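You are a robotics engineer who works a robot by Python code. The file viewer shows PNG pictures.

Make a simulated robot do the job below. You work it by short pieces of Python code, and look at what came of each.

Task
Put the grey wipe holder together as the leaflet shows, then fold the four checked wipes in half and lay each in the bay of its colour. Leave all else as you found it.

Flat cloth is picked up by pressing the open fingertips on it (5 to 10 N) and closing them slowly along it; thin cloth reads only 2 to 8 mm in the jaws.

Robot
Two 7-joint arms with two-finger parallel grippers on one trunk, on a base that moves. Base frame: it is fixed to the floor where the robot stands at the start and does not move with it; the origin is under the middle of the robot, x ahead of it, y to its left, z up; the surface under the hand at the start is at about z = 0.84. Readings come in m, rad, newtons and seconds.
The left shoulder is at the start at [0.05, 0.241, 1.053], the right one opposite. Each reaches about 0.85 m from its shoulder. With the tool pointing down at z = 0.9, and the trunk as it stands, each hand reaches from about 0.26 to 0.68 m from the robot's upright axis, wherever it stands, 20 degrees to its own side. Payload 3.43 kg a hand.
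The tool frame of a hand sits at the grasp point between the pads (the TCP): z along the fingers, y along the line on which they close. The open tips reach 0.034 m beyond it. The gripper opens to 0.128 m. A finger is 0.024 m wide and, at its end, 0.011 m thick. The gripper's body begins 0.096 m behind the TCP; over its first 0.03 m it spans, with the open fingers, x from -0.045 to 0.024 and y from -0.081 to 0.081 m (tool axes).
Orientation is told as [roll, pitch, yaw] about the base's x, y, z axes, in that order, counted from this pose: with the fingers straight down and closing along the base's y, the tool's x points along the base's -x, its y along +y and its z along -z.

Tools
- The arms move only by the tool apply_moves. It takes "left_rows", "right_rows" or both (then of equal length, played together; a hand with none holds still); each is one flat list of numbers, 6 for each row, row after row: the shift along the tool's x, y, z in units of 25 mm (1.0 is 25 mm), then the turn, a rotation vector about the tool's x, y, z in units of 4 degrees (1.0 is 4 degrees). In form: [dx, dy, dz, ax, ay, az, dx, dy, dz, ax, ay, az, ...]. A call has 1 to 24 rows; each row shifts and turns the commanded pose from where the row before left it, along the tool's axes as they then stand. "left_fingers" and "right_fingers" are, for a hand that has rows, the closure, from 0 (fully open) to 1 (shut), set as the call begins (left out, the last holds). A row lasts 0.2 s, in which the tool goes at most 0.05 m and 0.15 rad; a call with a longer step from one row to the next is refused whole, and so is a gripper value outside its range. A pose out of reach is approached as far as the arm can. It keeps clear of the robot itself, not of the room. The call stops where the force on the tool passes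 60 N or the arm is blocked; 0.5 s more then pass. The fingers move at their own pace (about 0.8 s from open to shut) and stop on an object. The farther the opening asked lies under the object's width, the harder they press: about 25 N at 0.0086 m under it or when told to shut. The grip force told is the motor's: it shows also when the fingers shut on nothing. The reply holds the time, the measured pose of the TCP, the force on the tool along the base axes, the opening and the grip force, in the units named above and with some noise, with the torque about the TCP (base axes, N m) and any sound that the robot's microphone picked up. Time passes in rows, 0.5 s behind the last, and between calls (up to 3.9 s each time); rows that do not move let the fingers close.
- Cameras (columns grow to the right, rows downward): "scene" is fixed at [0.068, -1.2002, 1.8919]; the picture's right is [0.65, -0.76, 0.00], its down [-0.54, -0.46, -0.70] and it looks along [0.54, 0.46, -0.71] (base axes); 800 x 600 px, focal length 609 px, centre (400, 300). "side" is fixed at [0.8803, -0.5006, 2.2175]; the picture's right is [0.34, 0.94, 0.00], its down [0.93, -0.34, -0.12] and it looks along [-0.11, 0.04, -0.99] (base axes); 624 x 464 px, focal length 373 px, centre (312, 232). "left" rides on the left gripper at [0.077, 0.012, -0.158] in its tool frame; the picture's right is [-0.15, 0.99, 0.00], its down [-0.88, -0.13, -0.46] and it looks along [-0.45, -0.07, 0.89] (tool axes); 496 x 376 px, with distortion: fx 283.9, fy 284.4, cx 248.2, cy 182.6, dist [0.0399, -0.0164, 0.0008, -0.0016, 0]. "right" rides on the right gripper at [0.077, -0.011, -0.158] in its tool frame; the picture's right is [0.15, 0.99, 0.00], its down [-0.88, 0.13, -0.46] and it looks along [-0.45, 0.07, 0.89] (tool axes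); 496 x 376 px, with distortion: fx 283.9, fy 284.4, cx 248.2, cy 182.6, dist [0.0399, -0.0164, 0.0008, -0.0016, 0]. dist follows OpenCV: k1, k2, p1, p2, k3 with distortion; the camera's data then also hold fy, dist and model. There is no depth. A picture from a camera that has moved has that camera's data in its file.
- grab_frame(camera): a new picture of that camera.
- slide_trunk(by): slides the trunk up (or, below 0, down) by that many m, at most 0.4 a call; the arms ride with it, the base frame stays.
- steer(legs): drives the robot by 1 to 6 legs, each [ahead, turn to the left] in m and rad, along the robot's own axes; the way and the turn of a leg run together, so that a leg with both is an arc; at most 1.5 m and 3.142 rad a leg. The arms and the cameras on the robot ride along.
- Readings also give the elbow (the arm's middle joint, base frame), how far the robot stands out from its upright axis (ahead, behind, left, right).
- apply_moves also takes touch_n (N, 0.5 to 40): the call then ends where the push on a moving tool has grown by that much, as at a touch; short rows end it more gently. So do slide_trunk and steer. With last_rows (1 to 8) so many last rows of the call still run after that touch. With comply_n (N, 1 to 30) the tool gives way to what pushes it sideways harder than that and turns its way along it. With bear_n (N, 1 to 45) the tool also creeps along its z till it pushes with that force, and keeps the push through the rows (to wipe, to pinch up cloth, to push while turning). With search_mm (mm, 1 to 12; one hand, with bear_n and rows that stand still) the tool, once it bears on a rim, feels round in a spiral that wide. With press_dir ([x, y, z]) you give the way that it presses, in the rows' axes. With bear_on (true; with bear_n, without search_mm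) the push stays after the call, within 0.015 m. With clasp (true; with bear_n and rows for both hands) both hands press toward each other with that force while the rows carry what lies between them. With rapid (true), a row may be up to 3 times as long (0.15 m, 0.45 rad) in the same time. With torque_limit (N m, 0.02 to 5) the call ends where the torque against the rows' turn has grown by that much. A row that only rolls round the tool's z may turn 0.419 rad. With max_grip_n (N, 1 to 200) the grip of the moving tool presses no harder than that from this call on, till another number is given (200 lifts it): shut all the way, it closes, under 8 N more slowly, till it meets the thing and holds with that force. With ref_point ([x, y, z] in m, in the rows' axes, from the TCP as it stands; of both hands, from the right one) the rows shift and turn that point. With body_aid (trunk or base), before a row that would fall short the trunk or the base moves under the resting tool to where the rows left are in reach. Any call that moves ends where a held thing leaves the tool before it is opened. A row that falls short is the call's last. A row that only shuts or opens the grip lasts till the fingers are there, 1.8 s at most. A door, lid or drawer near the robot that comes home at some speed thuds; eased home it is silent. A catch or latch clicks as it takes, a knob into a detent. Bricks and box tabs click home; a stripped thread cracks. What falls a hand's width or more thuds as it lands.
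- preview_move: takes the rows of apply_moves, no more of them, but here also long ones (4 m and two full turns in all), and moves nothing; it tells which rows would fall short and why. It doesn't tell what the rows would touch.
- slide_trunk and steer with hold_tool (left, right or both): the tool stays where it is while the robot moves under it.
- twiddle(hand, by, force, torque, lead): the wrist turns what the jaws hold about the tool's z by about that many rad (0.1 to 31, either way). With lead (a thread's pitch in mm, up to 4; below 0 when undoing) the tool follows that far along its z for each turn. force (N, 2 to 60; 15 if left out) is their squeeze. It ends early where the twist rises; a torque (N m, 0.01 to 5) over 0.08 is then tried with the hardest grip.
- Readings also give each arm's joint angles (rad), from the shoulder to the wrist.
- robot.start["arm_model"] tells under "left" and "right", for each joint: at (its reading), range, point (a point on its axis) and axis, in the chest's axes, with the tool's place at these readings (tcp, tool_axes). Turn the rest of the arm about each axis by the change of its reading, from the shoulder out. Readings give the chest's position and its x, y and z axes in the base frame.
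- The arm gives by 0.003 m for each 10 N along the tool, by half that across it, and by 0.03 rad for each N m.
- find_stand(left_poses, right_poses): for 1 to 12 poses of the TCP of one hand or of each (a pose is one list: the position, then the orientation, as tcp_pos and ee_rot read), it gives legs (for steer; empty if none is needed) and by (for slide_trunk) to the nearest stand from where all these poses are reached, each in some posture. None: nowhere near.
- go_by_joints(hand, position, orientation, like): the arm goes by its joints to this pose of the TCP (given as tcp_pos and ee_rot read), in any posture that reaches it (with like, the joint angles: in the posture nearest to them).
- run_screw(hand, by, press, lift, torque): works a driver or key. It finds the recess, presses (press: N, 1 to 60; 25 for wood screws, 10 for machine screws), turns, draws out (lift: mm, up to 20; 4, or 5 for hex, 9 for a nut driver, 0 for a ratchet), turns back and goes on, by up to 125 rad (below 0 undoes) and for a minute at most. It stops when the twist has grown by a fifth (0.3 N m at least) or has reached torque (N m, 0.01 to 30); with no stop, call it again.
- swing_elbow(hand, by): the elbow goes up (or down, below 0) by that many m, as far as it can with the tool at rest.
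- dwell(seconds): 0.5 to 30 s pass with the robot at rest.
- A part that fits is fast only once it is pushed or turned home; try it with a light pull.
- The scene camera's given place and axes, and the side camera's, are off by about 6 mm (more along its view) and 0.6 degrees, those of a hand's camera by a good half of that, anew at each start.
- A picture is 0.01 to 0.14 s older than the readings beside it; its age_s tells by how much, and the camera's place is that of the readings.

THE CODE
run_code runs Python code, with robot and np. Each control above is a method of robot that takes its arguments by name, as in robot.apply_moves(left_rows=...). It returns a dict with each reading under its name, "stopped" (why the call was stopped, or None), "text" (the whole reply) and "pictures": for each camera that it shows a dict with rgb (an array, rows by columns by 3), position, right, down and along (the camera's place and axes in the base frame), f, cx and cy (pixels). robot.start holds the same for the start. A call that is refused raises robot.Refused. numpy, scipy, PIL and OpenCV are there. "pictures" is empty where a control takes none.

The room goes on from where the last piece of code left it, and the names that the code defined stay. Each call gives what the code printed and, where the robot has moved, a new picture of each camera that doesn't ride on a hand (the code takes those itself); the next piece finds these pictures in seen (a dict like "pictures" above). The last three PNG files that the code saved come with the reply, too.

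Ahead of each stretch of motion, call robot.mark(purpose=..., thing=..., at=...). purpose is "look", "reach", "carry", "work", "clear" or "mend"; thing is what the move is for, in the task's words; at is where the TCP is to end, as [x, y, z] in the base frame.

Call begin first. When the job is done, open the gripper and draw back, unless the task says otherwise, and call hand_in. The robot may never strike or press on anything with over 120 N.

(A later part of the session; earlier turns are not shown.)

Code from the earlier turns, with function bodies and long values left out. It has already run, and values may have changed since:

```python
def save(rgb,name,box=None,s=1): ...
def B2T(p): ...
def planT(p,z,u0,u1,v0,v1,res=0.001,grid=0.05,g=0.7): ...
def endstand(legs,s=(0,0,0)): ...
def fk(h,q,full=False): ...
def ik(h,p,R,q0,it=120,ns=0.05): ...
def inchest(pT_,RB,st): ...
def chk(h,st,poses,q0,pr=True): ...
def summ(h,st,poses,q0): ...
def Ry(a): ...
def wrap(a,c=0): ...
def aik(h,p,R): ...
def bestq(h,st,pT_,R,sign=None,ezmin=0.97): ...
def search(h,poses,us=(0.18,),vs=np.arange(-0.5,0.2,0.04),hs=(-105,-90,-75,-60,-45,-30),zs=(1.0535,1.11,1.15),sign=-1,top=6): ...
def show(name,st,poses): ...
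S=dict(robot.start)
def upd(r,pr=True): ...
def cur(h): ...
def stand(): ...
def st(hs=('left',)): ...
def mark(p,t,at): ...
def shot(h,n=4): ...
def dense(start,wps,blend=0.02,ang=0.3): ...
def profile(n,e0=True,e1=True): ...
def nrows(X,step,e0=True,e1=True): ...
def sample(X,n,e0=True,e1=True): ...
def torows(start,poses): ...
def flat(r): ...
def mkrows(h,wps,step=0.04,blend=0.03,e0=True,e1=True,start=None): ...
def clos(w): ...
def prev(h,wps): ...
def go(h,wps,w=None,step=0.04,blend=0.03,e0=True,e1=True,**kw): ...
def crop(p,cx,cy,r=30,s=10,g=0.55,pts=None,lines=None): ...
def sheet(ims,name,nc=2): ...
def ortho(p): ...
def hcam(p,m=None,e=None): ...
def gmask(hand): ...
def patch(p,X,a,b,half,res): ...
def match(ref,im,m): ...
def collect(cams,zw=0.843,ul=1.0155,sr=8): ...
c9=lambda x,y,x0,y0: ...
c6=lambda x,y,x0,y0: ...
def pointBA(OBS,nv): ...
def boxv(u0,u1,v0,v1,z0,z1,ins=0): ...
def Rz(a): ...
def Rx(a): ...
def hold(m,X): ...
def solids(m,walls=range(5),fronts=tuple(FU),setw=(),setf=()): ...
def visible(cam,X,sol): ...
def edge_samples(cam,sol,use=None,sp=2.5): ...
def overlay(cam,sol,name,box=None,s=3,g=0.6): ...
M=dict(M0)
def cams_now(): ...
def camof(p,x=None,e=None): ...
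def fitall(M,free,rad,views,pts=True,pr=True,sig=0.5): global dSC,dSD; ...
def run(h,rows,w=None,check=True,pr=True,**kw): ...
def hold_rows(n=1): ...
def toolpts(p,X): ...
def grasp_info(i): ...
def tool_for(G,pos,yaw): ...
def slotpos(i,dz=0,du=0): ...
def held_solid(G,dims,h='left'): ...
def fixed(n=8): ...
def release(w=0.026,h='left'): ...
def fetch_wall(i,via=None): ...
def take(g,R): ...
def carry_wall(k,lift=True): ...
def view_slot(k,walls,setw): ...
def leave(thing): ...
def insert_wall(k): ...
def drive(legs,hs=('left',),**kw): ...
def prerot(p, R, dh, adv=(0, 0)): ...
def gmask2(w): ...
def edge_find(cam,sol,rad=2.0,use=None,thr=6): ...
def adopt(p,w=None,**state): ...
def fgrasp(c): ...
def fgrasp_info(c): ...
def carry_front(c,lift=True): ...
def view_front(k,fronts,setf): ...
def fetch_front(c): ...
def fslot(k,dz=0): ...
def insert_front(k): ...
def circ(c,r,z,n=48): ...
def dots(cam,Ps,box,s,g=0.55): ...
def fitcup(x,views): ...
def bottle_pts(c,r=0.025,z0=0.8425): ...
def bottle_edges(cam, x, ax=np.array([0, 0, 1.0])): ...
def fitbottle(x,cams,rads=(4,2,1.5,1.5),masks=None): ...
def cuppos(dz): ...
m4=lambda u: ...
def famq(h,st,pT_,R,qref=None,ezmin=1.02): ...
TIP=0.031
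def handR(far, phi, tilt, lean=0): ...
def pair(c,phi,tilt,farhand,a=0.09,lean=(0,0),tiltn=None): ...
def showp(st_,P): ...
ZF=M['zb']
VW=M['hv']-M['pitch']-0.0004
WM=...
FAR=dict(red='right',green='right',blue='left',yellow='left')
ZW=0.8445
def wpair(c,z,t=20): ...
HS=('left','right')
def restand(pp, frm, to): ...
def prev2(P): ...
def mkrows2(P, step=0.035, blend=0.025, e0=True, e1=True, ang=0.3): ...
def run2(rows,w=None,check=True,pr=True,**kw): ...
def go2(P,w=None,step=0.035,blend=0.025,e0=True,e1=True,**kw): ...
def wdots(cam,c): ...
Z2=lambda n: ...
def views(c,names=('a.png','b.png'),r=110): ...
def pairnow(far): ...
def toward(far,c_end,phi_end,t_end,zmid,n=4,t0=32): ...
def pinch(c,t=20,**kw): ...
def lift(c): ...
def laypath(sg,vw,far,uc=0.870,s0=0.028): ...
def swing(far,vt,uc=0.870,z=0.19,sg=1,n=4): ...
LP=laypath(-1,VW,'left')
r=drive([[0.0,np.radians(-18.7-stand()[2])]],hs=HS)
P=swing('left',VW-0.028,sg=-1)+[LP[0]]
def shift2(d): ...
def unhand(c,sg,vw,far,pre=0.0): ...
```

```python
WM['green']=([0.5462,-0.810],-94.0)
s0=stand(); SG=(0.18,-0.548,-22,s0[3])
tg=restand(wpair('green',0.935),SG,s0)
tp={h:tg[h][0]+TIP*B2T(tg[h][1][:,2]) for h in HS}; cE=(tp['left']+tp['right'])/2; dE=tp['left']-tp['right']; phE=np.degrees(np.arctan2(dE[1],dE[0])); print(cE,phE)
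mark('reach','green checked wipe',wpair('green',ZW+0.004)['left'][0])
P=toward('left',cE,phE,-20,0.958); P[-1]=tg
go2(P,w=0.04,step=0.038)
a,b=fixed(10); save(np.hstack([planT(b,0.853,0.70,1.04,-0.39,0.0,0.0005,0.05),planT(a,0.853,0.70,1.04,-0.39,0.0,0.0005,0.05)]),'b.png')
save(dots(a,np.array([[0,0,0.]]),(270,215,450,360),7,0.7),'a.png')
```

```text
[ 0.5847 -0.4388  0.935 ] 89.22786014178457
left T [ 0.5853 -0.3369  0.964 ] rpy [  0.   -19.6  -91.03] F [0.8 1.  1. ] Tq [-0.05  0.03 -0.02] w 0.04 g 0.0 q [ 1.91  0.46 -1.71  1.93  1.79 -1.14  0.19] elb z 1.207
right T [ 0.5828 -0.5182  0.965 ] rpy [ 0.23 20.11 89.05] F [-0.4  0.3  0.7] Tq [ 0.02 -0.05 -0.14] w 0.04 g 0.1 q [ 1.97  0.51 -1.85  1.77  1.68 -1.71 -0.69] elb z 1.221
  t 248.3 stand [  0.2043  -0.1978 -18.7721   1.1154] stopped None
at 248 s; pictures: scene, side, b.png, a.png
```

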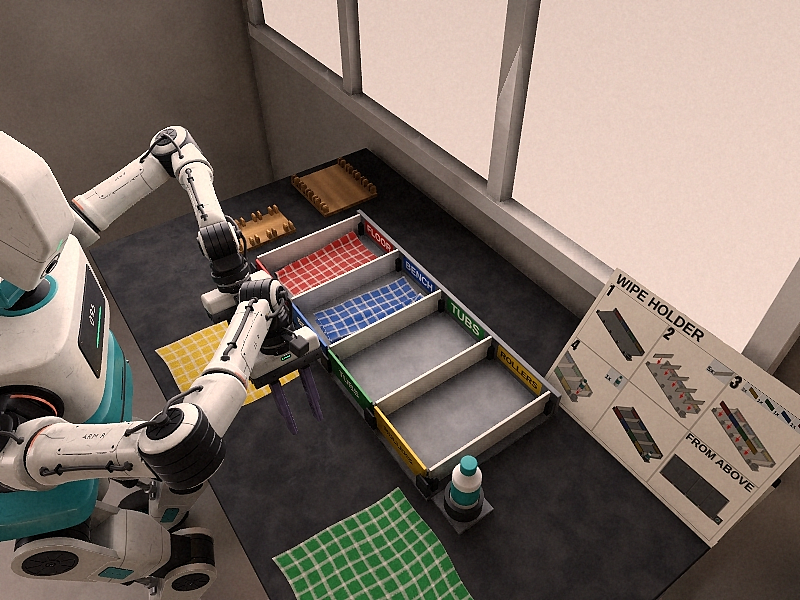

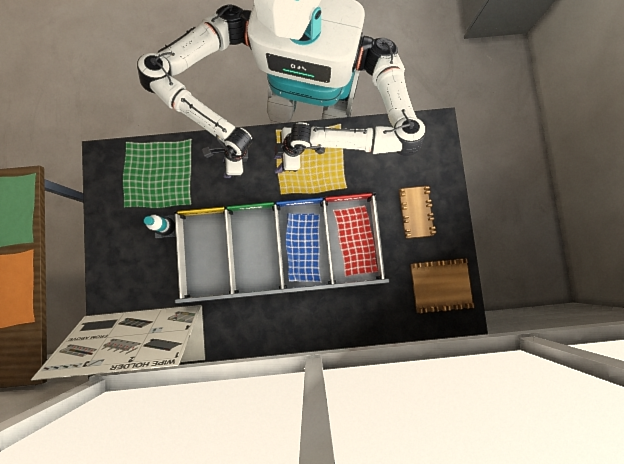

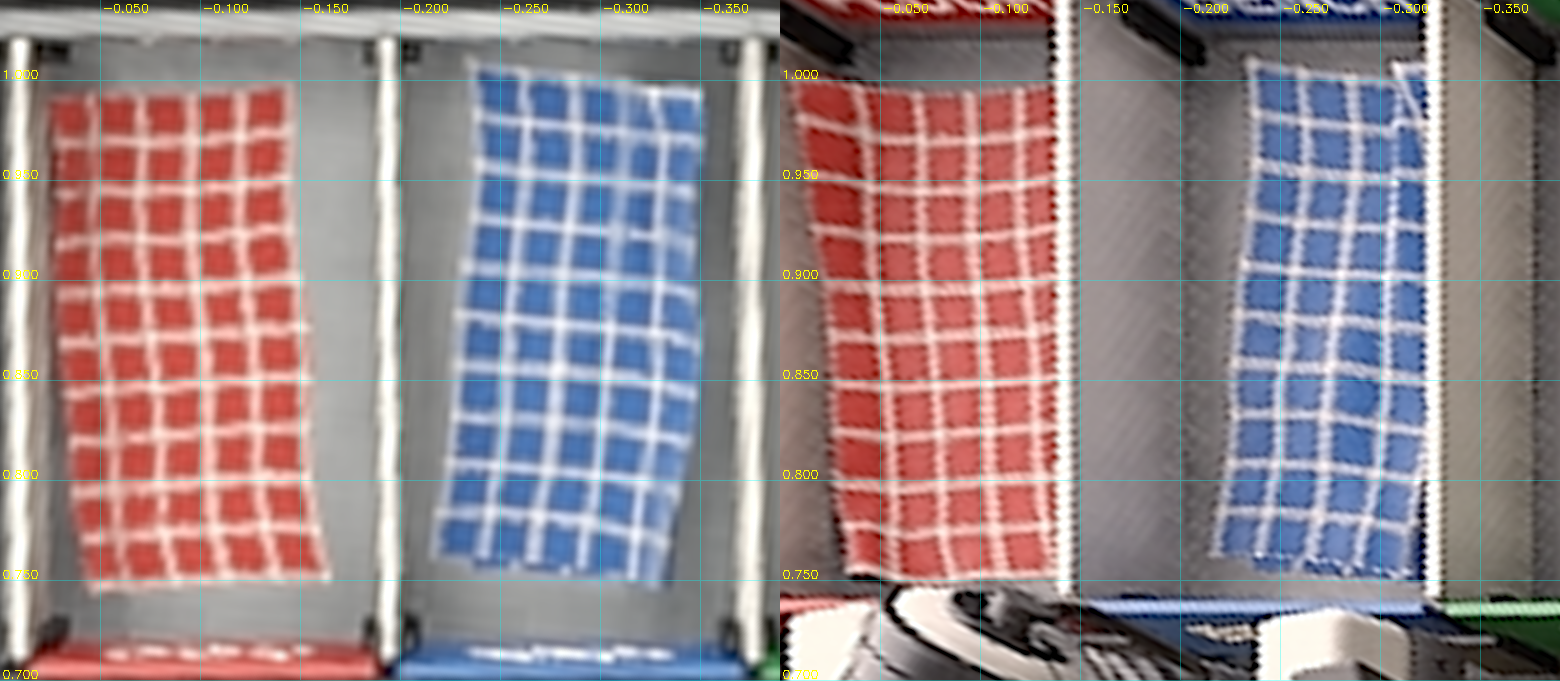

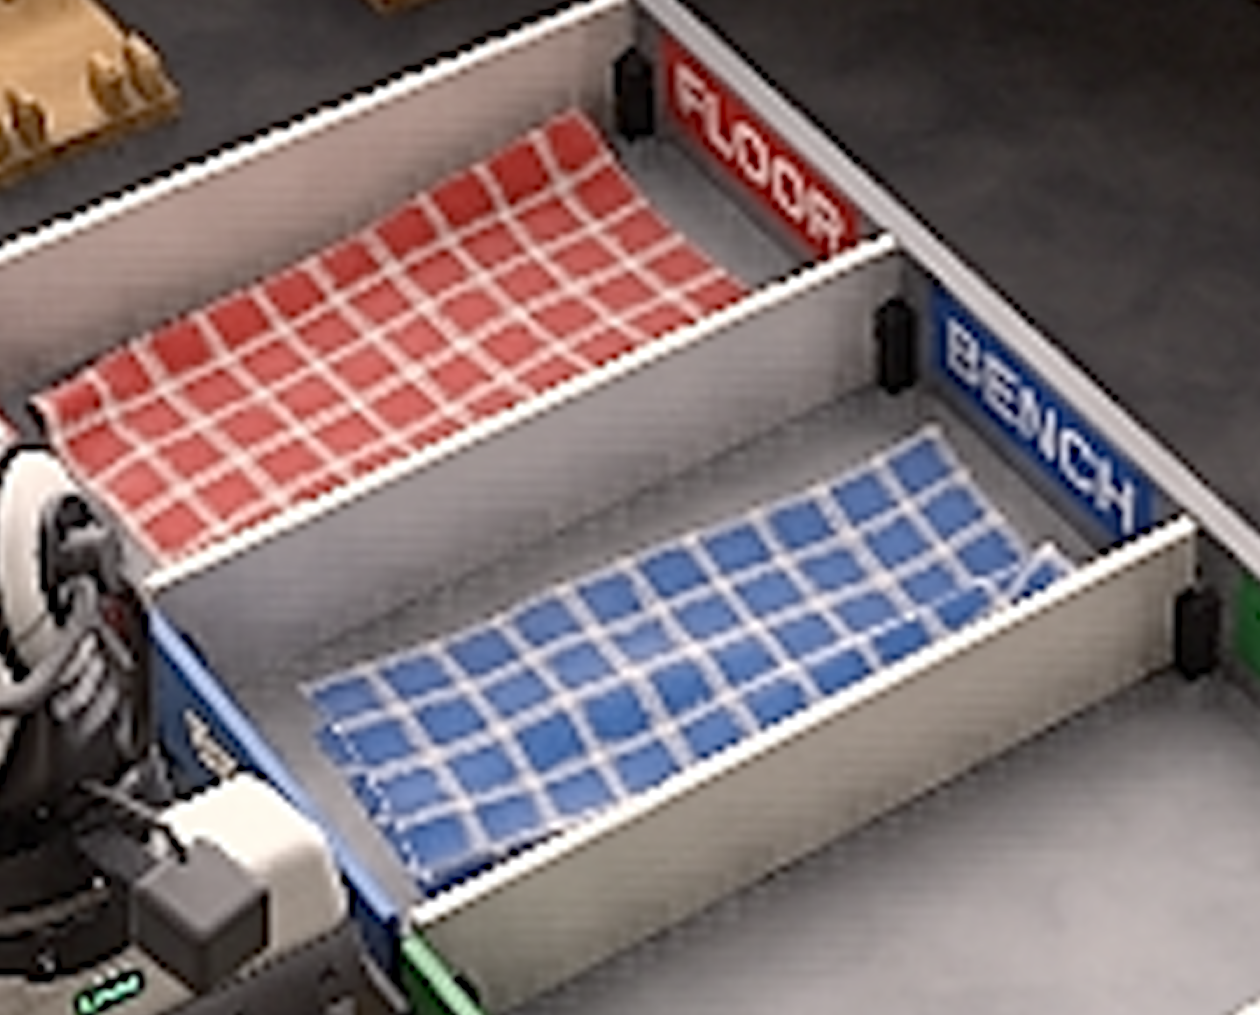

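```python
s0=stand()
legs=[[-0.028,np.radians(-20)],[0,np.radians(-90-(s0[2]-20))]]
x,y,h=endstand(legs,(s0[0],s0[1],np.radians(s0[2]))); print(x,y,np.degrees(h))
legs+=[[y+0.548,0],[0,np.radians(68)]]; print(endstand(legs,(s0[0],s0[1],np.radians(s0[2]))))
r=drive(legs,hs=HS)
a=shot('left');b=shot('right'); sheet([wdots(camof(a,e=np.zeros(6)),'green'),wdots(camof(b,e=np.zeros(6)),'green')],'a.png')
```

```text
0.17989533579161743 -0.18435768558595134 -90.0
(np.float64(0.17989533579161746), np.float64(-0.548), np.float64(-0.38397243543875237))
left T [ 0.5635 -0.7168  0.9639] rpy [  0.   -19.6  -93.95] F [-0.9  0.8  0.2] Tq [-0.14 -0.22  0.15] w 0.04 g 0.1 q [ 1.91  0.46 -1.71  1.93  1.8  -1.14  0.19] elb z 1.209
right T [ 0.5523 -0.8976  0.9652] rpy [ 0.17 20.   86.25] F [-1.2  0.8  1. ] Tq [ 0.07 -0.23 -0.05] w 0.04 g 0.1 q [ 1.97  0.51 -1.84  1.77  1.68 -1.71 -0.69] elb z 1.22
  t 257.1 stand [  0.1903  -0.5589 -21.6461   1.1152] stopped None
at 257 s; pictures: scene, side, a.png
```

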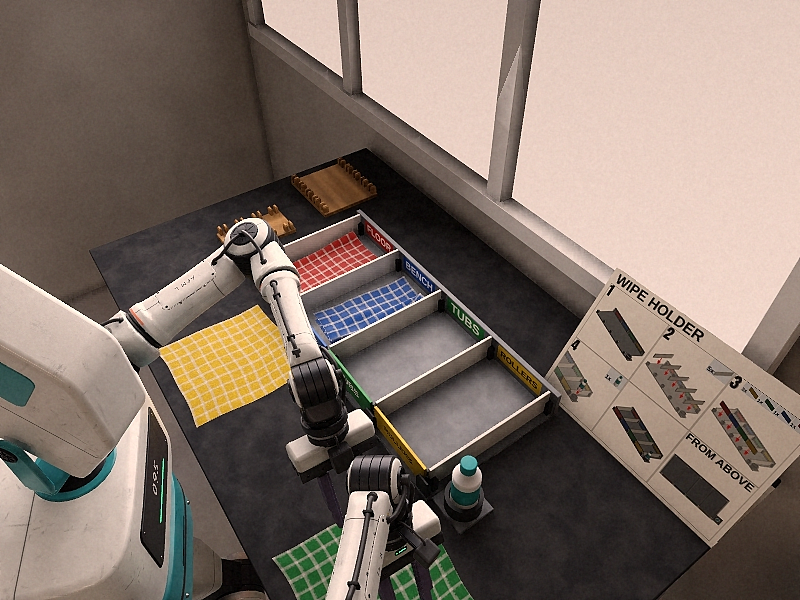

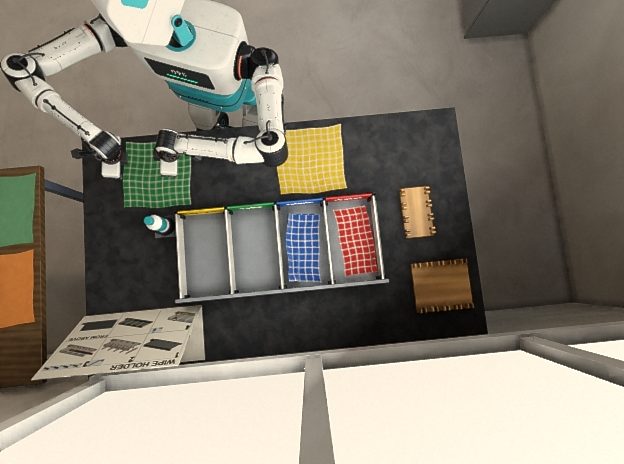

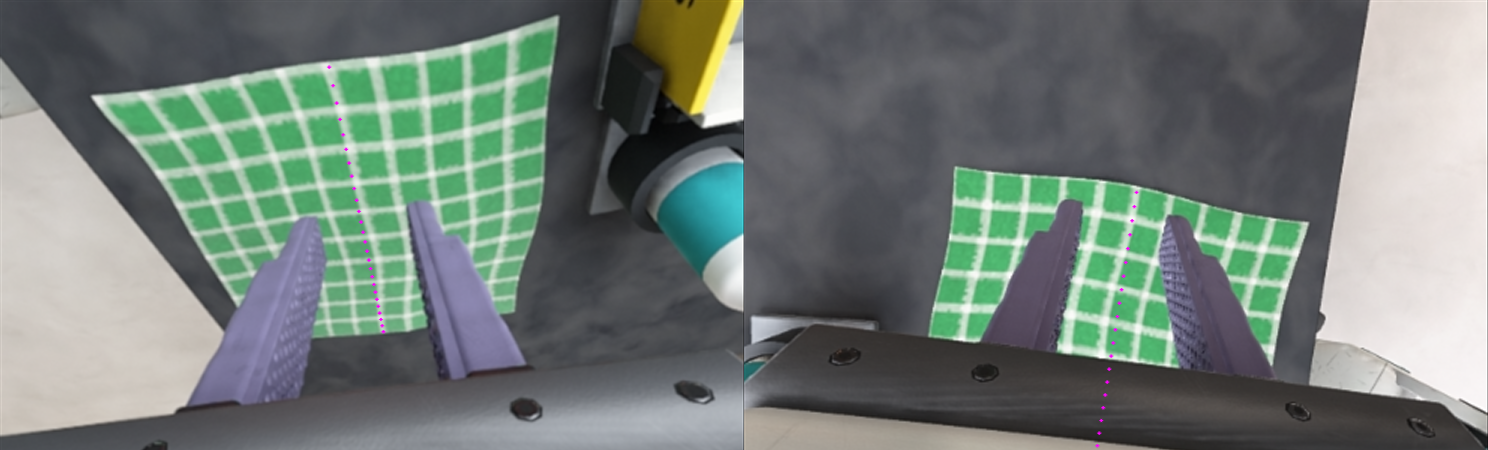

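```python
def pinch(c,t=22):
    go2([wpair(c,0.885,t),wpair(c,0.851,t)],step=0.022,blend=0.015,pr=False,max_grip_n=200)
    mark('work',c+' checked wipe',wpair(c,ZW+0.004,t)['left'][0])
    for i in range(3):
        run2(Z2(5 if i==0 else 3),check=False,bear_n=7,pr=False)
        f=[S[h+'_wrist_force'][2] for h in HS]; print('bear',f)
        if min(f)>4.5: break
    run2(Z2(5),w=0.0,check=False,bear_n=7)
    if min(S[h+'_grasp_force'] for h in HS)<15: run2(Z2(2),w=0.0,check=False,max_grip_n=20)
    a=shot('left',2);b=shot('right',2); save(np.hstack([a['rgb'][:300,80:420],b['rgb'][:300,80:420]]),'c.png',s=2.2)
    return all(0.001<S[h+'_grip_width']<0.009 and S[h+'_grasp_force']>15 for h in HS)
def lift(c):
    mark('work',c+' checked wipe',wpair(c,1.04,28)['left'][0])
    go2([wpair(c,0.93,22),wpair(c,1.043,27)],step=0.024)
ok=pinch('green'); print(ok)
if ok: lift('green'); views([0.546,-0.80,0.98],r=70)
```

```text
bear [6.4, 6.5]
left T [ 0.5527 -0.711   0.8772] rpy [  0.29 -22.29 -94.01] F [ 1.1 -0.   7.2] Tq [ 0.14  0.08 -0.05] w 0.0029 g 4.6 q [ 1.76  0.48 -1.85  2.03  1.52 -0.96  0.3 ] elb z 1.166
right T [ 0.5417 -0.8894  0.8783] rpy [-0.4  22.   86.07] F [-0.8  1.1  7.6] Tq [ 0.2  -0.53 -0.03] w 0.0024 g 5.9 q [ 1.83  0.48 -1.94  1.85  1.52 -1.6  -0.55] elb z 1.182
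  t 266.1 stand [  0.1897  -0.5582 -21.6301   1.1164] stopped None
left T [ 0.5526 -0.7112  0.8771] rpy [ -0.11 -22.29 -93.84] F [-0.2  1.1  9. ] Tq [ 0.1  -0.05  0.  ] w 0.0019 g 25.5 q [ 1.76  0.48 -1.85  2.02  1.53 -0.96  0.3 ] elb z 1.165
right T [ 0.5417 -0.8894  0.8783] rpy [-0.4  21.89 85.96] F [-0.2 -0.9  7.4] Tq [ 0.1  -0.55 -0.05] w 0.0021 g 24.9 q [ 1.83  0.48 -1.94  1.85  1.52 -1.59 -0.55] elb z 1.182
  t 267.0 stand [  0.1896  -0.5583 -21.6301   1.1164] stopped None
True
left T [ 0.5531 -0.7073  1.067 ] rpy [  0.17 -26.53 -94.35] F [-0.3 -2.5 -2.1] Tq [-0.04 -0.07  0.  ] w 0.0019 g 25.3 q [ 2.04  0.55 -1.55  1.93  1.97 -1.22  0.15] elb z 1.238
right T [ 0.5412 -0.8857  1.0672] rpy [ 0.4  27.22 86.07] F [-1.4  0.3  0. ] Tq [ 0.16 -0.37 -0.19] w 0.0019 g 25.0 q [ 2.29  0.37 -1.95  1.69  1.91 -1.8  -0.75] elb z 1.303
  t 269.4 stand [  0.1903  -0.5589 -21.6301   1.1146] stopped None
at 270 s; pictures: scene, side, c.png, a.png, b.png
```

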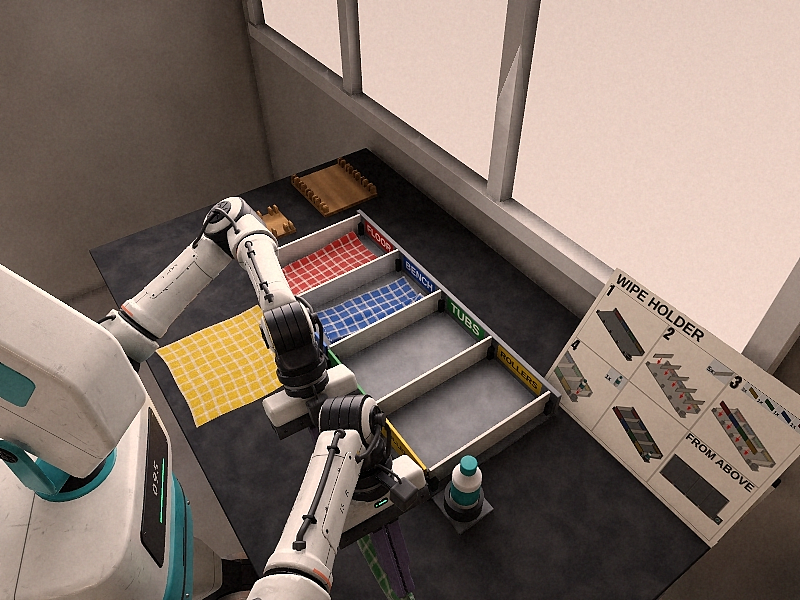

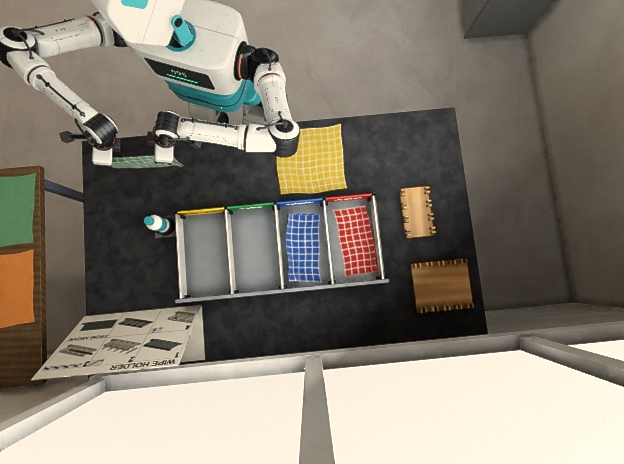

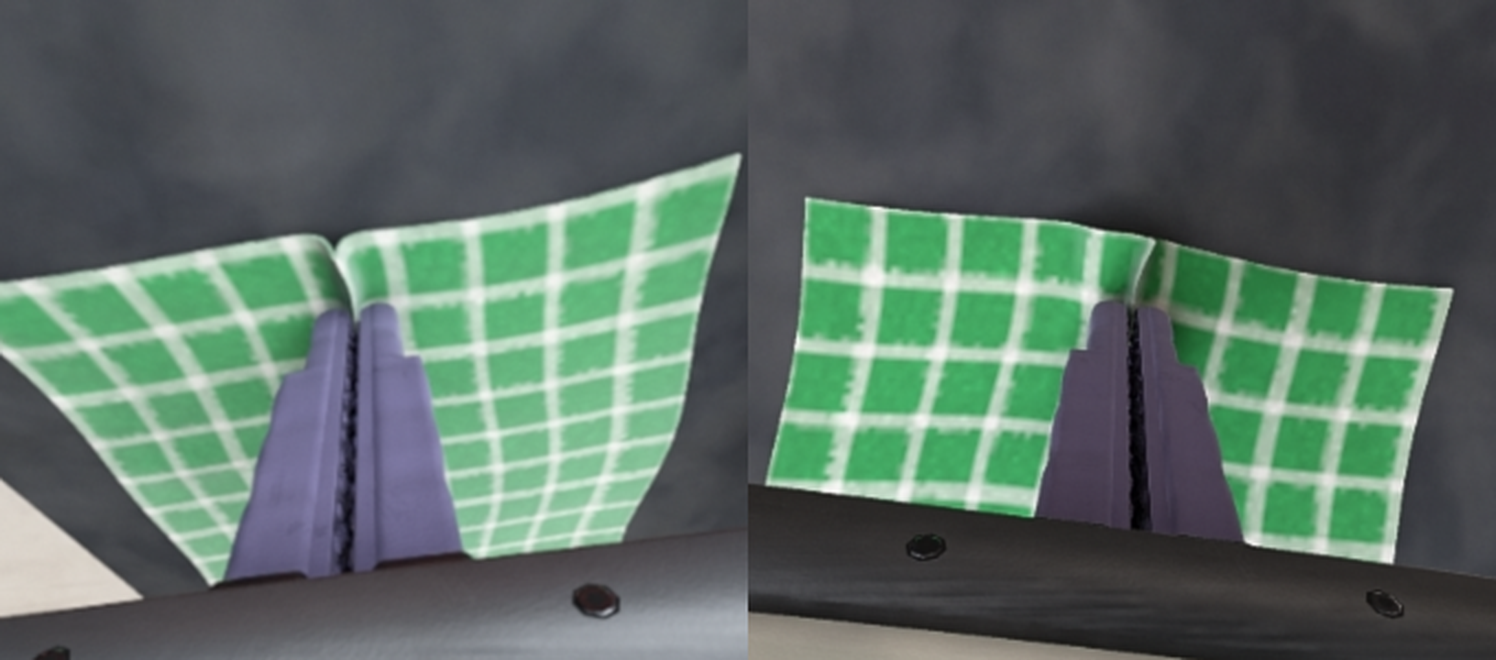

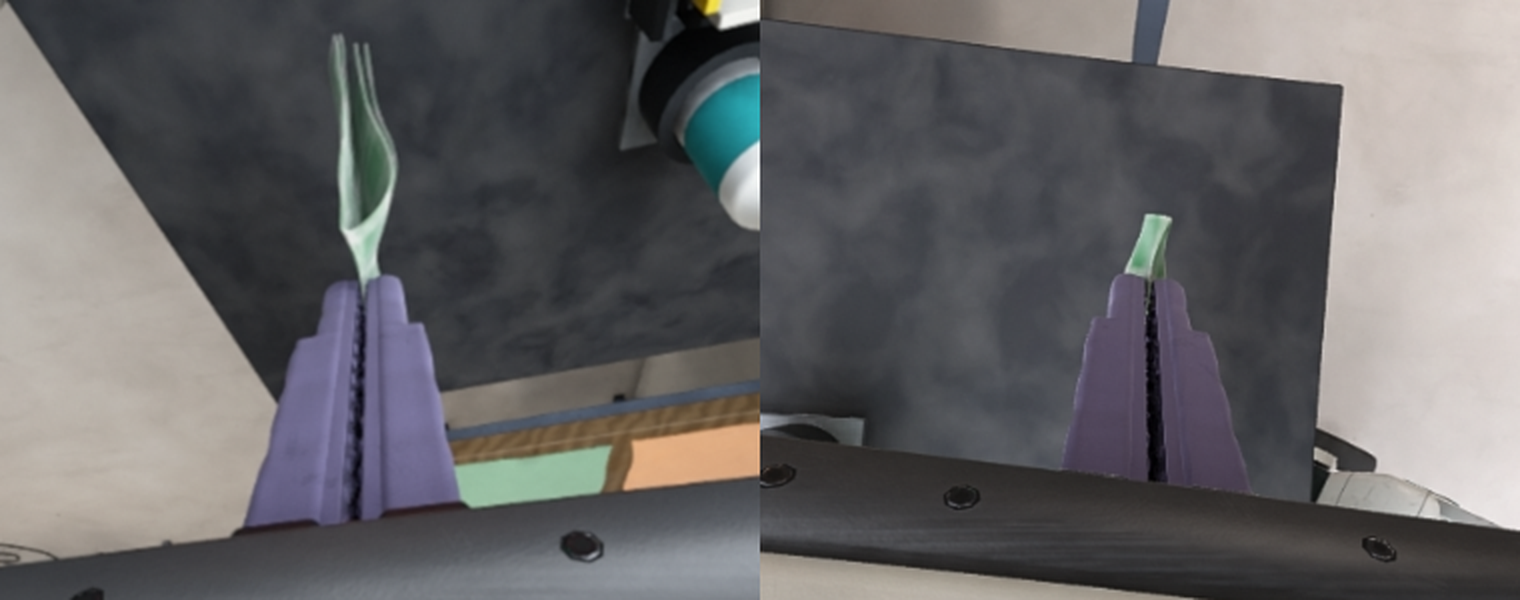

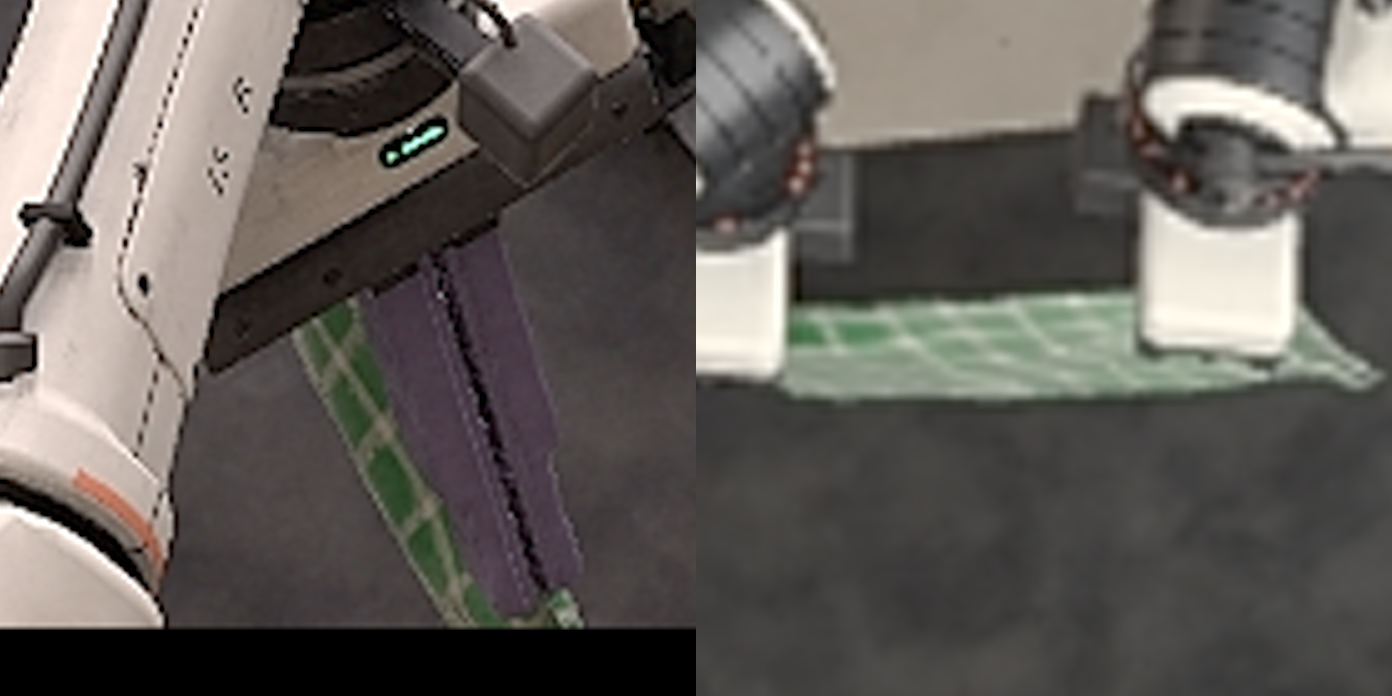

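```python
VW3=M['hv']-3*M['pitch']-0.0004
def laypath(sg,vw,far,uc=0.870,s0=0.026):
    K=[(s0,0.185,31,32,0,-10),(s0+0.002,0.160,31,32,0,-8),(s0-0.006,0.118,31,31,1,-7),(s0+0.008,0.094,31,30,2,-6),(0.070,0.068,31,29,3,-4),(0.106,0.033,31.5,29,4,-3),(0.130,0.010,32,29,4,-2)]
    return [pair([uc,vw+sg*s_,ZF+z],0,tf,far,lean=(sg*lf,sg*ln),tiltn=tn) for s_,z,tf,tn,lf,ln in K]
def swing(far,vt,uc=0.870,z=0.19,sg=1,n=4):
    c,phi,a_=pairnow(far); e=np.array([uc,vt,ZF+z]); out=[]
    for k in range(1,n):
        f=k/n; out.append(pair(c+(e-c)*f,phi*(1-f),27+4*f,far,lean=(0,-10*sg*f),tiltn=27+5*f))
    return out
LP=laypath(1,VW3,'right')
s0=stand(); SL=(0.203,s0[1],20.5,s0[3]); showp(SL,LP)
mark('carry','green checked wipe',LP[-1]['left'][0])
r=drive([[0.013,np.radians(20.2-stand()[2])]],hs=HS)
P=swing('right',VW3+0.026,sg=1)+[LP[0]]; prev2(P+LP[1:])
if not r['stopped']:
    go2(P,step=0.03); views([0.872,VW3+0.05,0.95])
```

```text
l 0.34 [ 1.95 -0.07 -1.6   1.22  1.57 -1.2   1.05] | r 0.46 [ 2.06  0.29 -2.09  0.9   1.73 -1.25 -2.22] | 
   l 0.33 [ 1.86 -0.07 -1.55  1.25  1.44 -1.25  1.07] | r 0.48 [ 1.99  0.32 -2.    0.95  1.62 -1.25 -2.17] | 
   l 0.30 [ 1.8  -0.1  -1.6   1.25  1.39 -1.22  1.1 ] | r 0.55 [ 1.9   0.4  -1.93  1.05  1.5  -1.22 -2.1 ] | 
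   l 0.32 [ 1.72 -0.08 -1.56  1.27  1.31 -1.25  1.08] | r 0.54 [ 1.9   0.36 -2.02  1.04  1.55 -1.13 -2.06] | 
   l 0.39 [ 1.68 -0.01 -1.6   1.31  1.29 -1.24  1.04] | r 0.48 [ 1.82  0.26 -2.01  0.94  1.53 -1.1  -2.04] | 
   l 0.48 [ 1.58  0.08 -1.57  1.37  1.18 -1.24  1.01] | r 0.40 [ 1.76  0.14 -2.09  0.81  1.59 -1.01 -2.01] | 
   l 0.53 [ 1.54  0.13 -1.59  1.39  1.15 -1.21  0.99] | r 0.32 [ 1.72  0.03 -2.17  0.68  1.67 -0.97 -2.03] | 
left T [ 0.5676 -0.4131  1.066 ] rpy [  0.11 -26.7  -50.06] F [-0.7  1.   0.3] Tq [-0.27 -0.31 -0.06] w 0.0019 g 24.5 q [ 2.03  0.56 -1.55  1.94  1.96 -1.21  0.16] elb z 1.237
right T [ 0.6828 -0.5499  1.0669] rpy [  0.4   27.1  130.48] F [-1.1 -0.2  1.7] Tq [ 0.28 -0.13 -0.08] w 0.0019 g 24.9 q [ 2.29  0.38 -1.94  1.7   1.9  -1.8  -0.75] elb z 1.303
  t 272.4 stand [ 0.2034 -0.5587 22.4659  1.1146] stopped None
every row is in reach
left T [ 0.7644 -0.5166  1.0616] rpy [-11.97 -31.68   6.78] F [-0.1  1.5 -0.6] Tq [-0.14 -0.46  0.03] w 0.0019 g 25.0 q [ 2.05 -0.12 -1.74  1.18  1.73 -1.08  1.02] elb z 1.253
right T [ 0.9435 -0.522   1.0626] rpy [   0.     31.11 -179.9 ] F [-3.1 -0.8  0.6] Tq [-0.05 -0.09 -0.23] w 0.0019 g 25.3 q [ 2.01  0.39 -1.93  0.98  1.57 -1.33 -2.17] elb z 1.233
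  t 275.2 stand [ 0.2033 -0.5583 22.4886  1.1151] stopped None
at 277 s; pictures: scene, side, a.png, b.png
```

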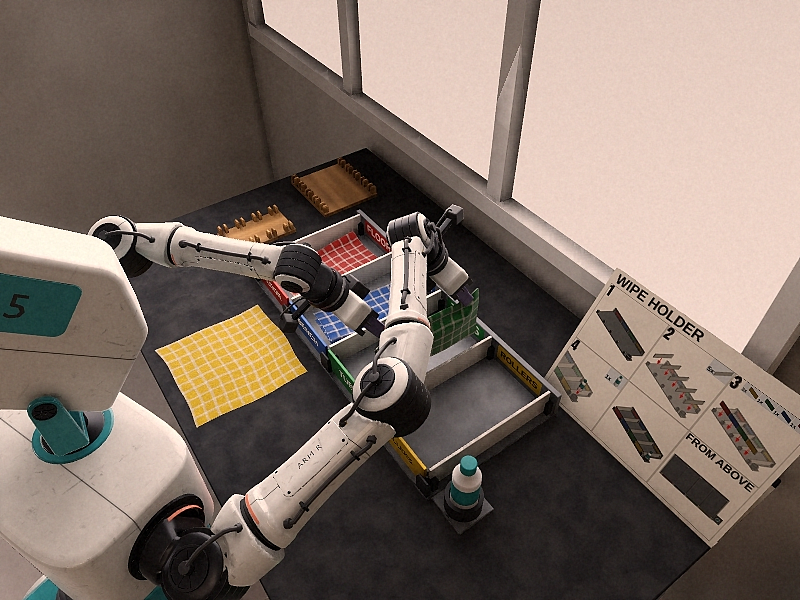

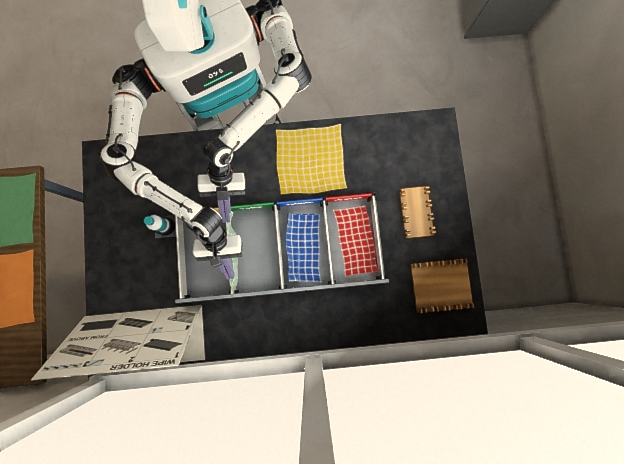

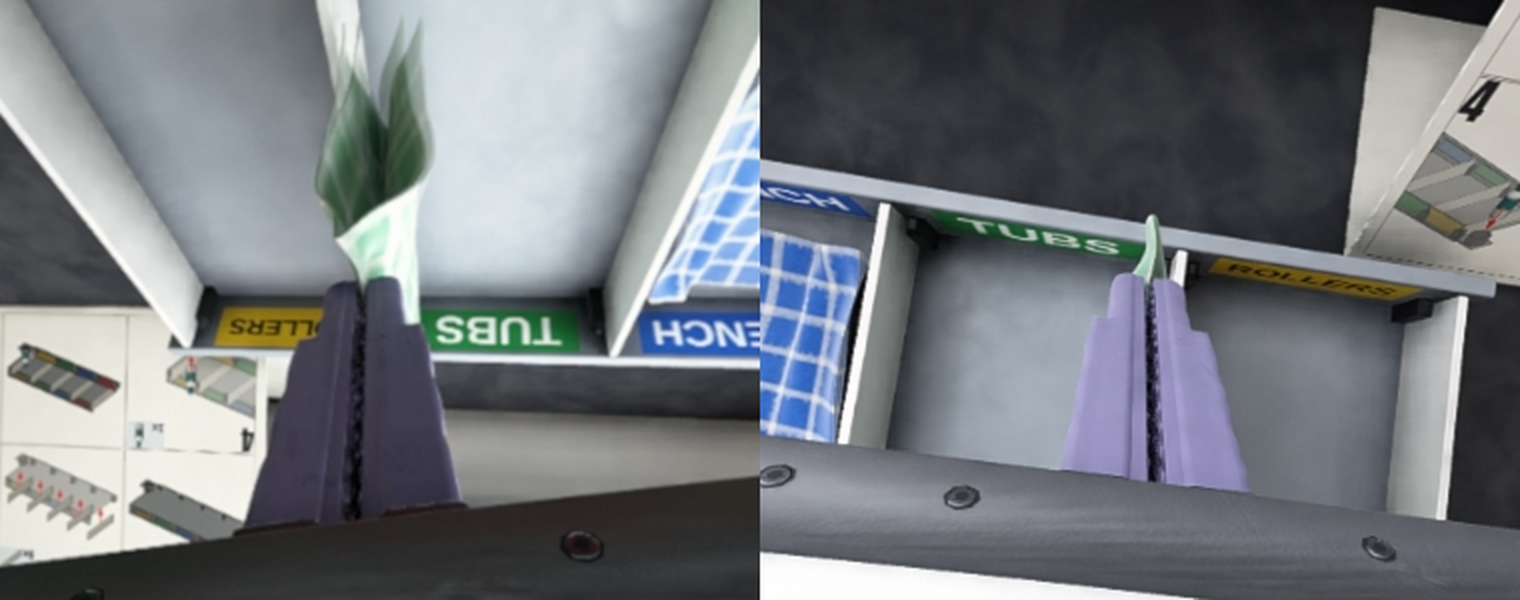

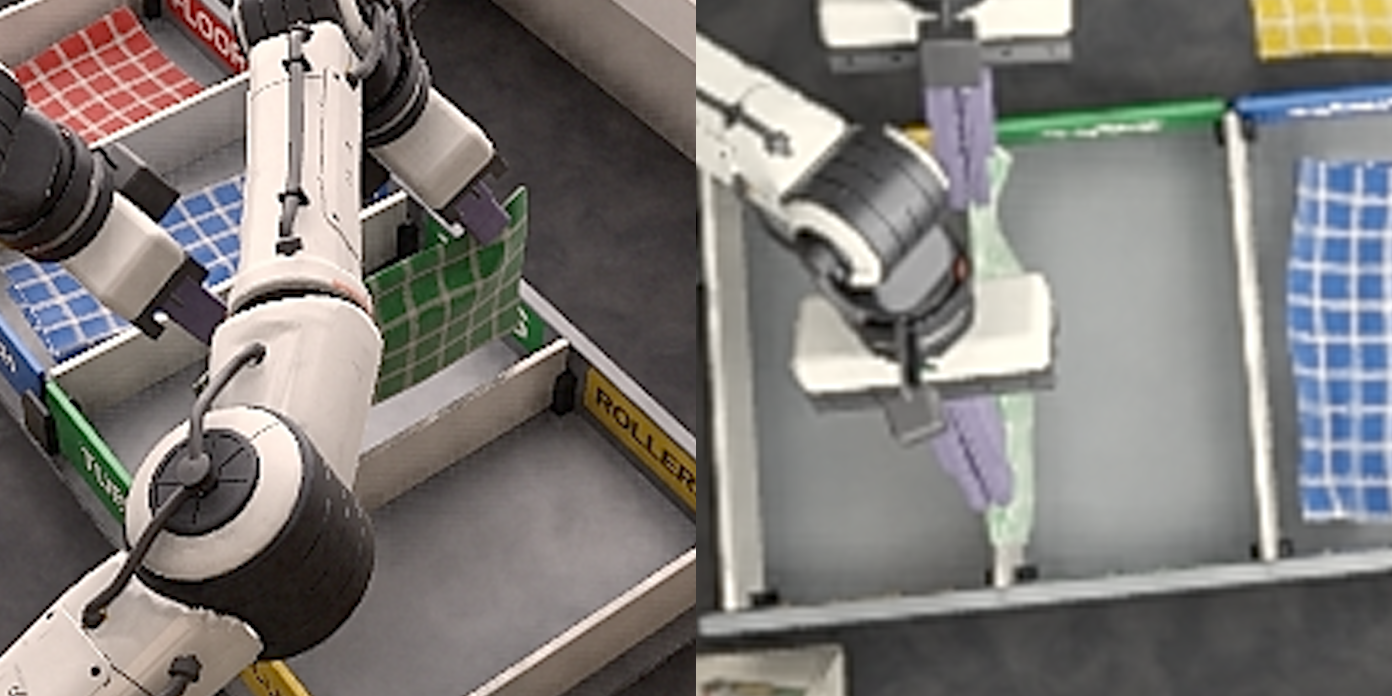

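```python
def laypath(sg,vw,far,uc=0.870,s0=0.026):
    K=[(s0,0.185,31,32,0,-10),(0.037,0.172,31,31,0,-7),(0.035,0.150,31,31,0,-6),(0.024,0.116,31,30,1,-6),(0.038,0.095,31,30,2,-5),(0.072,0.069,31,29,3,-4),(0.107,0.034,31.5,29,4,-3),(0.131,0.010,32,29,4,-2)]
    return [pair([uc,vw+sg*s_,ZF+z],0,tf,far,lean=(sg*lf,sg*ln),tiltn=tn) for s_,z,tf,tn,lf,ln in K]
LP=laypath(1,VW3,'right')
go2(LP[1:],step=0.015,blend=0.012); views([0.872,VW3+0.08,0.87],r=90)
```

```text
left T [ 0.7647 -0.4164  0.889 ] rpy [ -2.29 -28.59   0.76] F [ 1.1 -0.2 -1.3] Tq [ 0.08 -0.4   0.22] w 0.0019 g 25.2 q [ 1.85  0.   -2.02  1.34  1.54 -0.88  1.02] elb z 1.192
right T [ 0.9423 -0.4188  0.8884] rpy [ -4.81  32.03 177.46] F [-2.2 -1.6  1. ] Tq [-0.03  0.04 -0.07] w 0.0019 g 24.8 q [ 1.67  0.14 -1.96  0.79  1.42 -1.05 -1.96] elb z 1.138
  t 280.6 stand [ 0.2032 -0.5584 22.4886  1.1145] stopped None
at 281 s; pictures: scene, side, a.png, b.png
```

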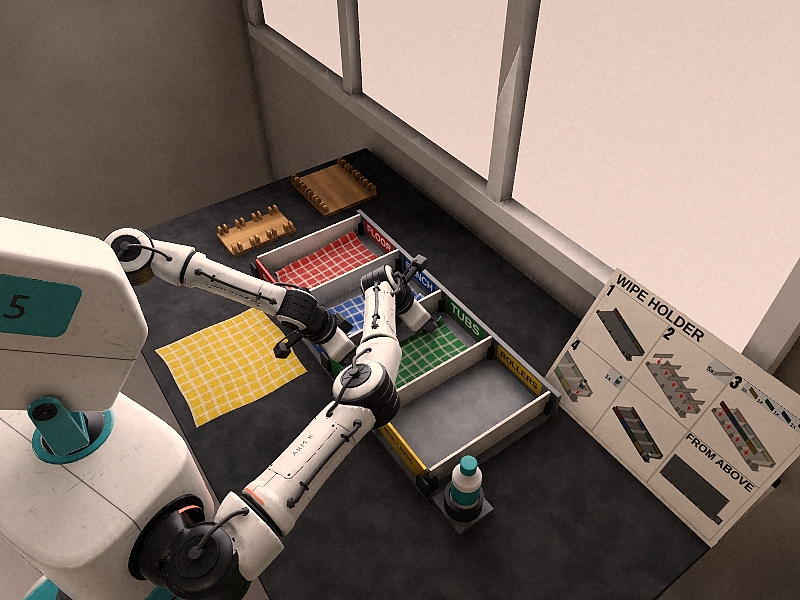

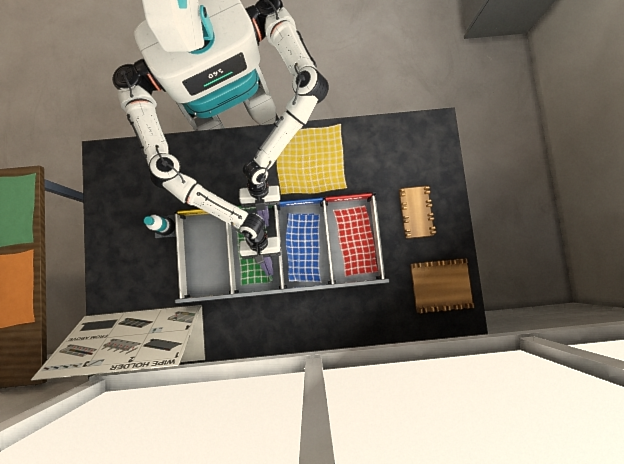

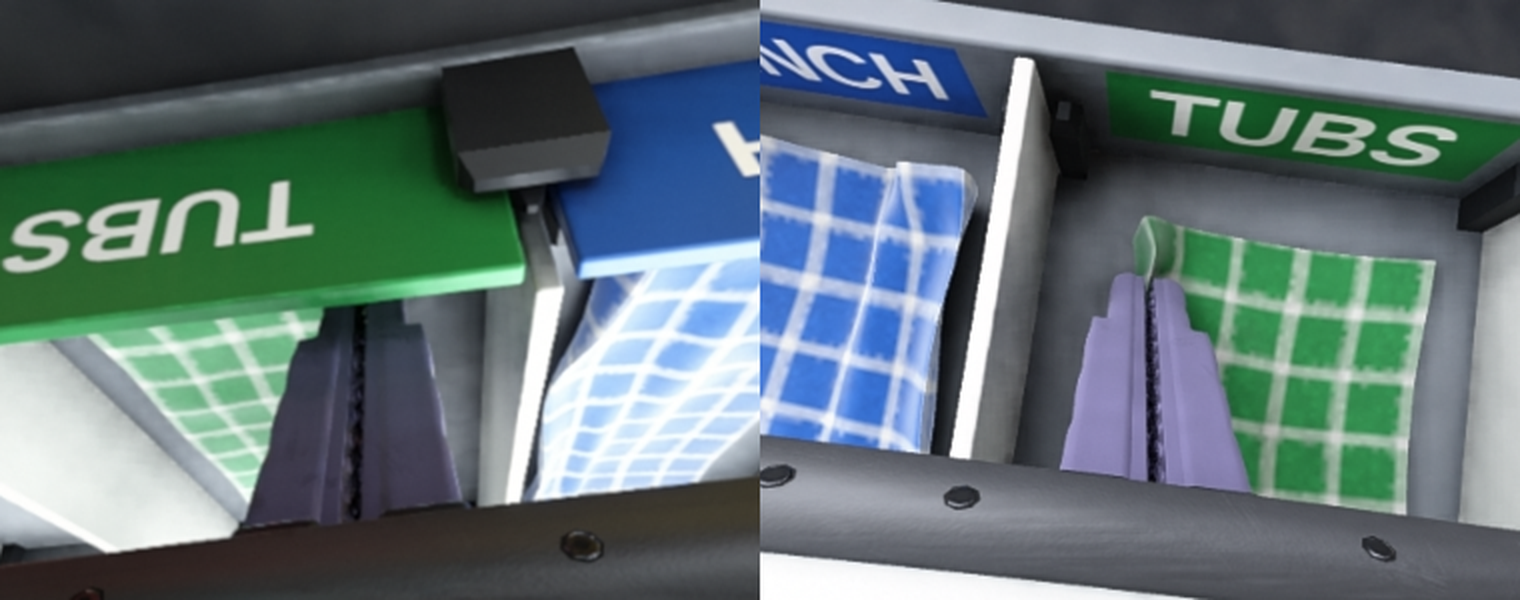

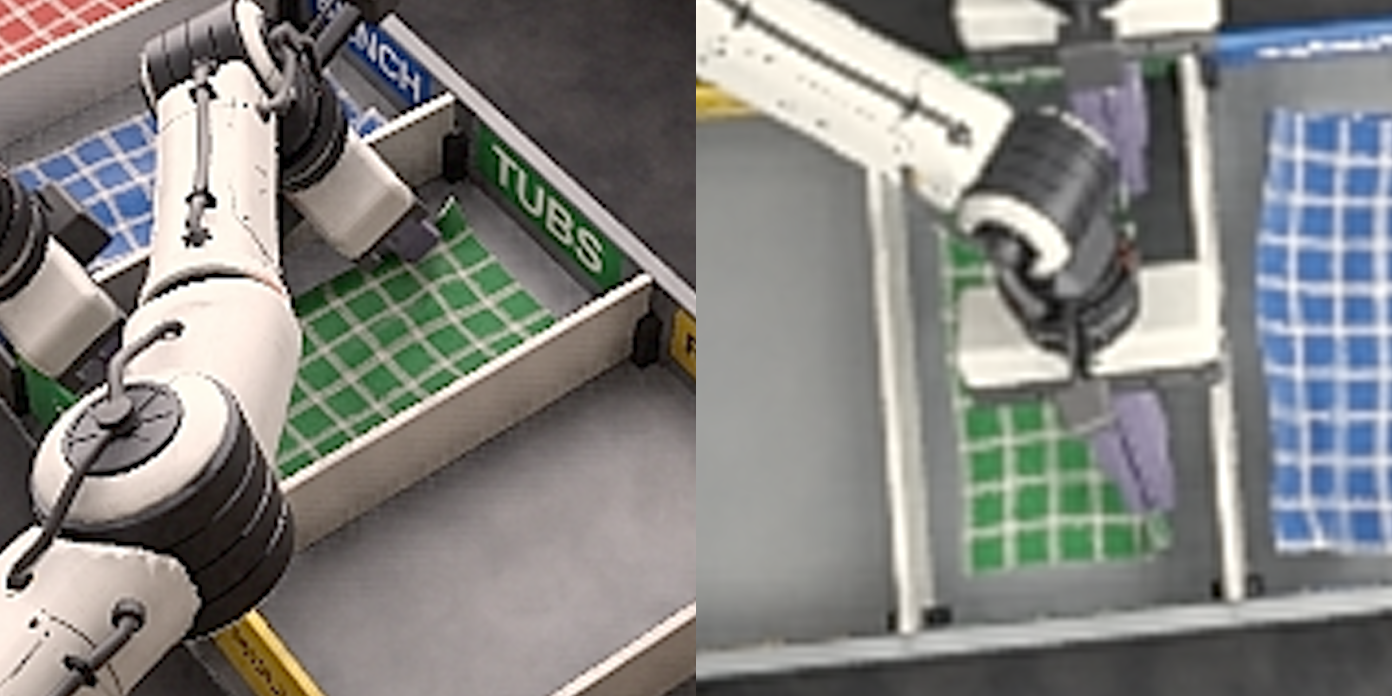

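```python
import inspect
st(HS)
print(WM, FAR, stand())
```

```text
left T [ 0.7647 -0.4164  0.889 ] rpy [ -2.29 -28.59   0.76] F [ 1.1 -0.2 -1.3] Tq [ 0.08 -0.4   0.22] w 0.0019 g 25.2 q [ 1.85  0.   -2.02  1.34  1.54 -0.88  1.02] elb z 1.192
right T [ 0.9423 -0.4188  0.8884] rpy [ -4.81  32.03 177.46] F [-2.2 -1.6  1. ] Tq [-0.03  0.04 -0.07] w 0.0019 g 24.8 q [ 1.67  0.14 -1.96  0.79  1.42 -1.05 -1.96] elb z 1.138
  t 280.6 stand [ 0.2032 -0.5584 22.4886  1.1145] stopped None
{'red': ([0.546, -0.52], -89.7), 'blue': ([0.5473, 0.058], 87.3), 'yellow': ([0.546, -0.232], 89.4), 'green': ([0.5462, -0.81], -94.0)} {'red': 'right', 'green': 'right', 'blue': 'left', 'yellow': 'left'} (np.float64(0.20320070107550373), np.float64(-0.5584429022580767), np.float64(22.48856200695368), np.float64(1.1145))
at 281 s; pictures: none, as the robot has not moved
```

```python
unhand('green',1,VW3,'right')
views([0.872,VW3+0.08,0.87],r=90)
```

```text
left T [ 0.758  -0.4116  0.9875] rpy [  0.29 -31.91  -0.21] F [-1.1 -0.7  0.7] Tq [ 0.36 -0.23  0.27] w 0.015 g 0.0 q [ 2.03  0.05 -1.94  1.41  1.61 -1.    1.  ] elb z 1.245
right T [ 0.9389 -0.4125  0.9874] rpy [ -4.3   31.68 177.75] F [-0.4 -1.7  1.4] Tq [ 0.21  0.1  -0.1 ] w 0.015 g 0.1 q [ 1.82  0.11 -1.91  0.72  1.52 -1.2  -2.08] elb z 1.184
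  t 284.0 stand [ 0.2034 -0.5584 22.4886  1.1147] stopped None
at 284 s; pictures: scene, side, a.png, b.png
```

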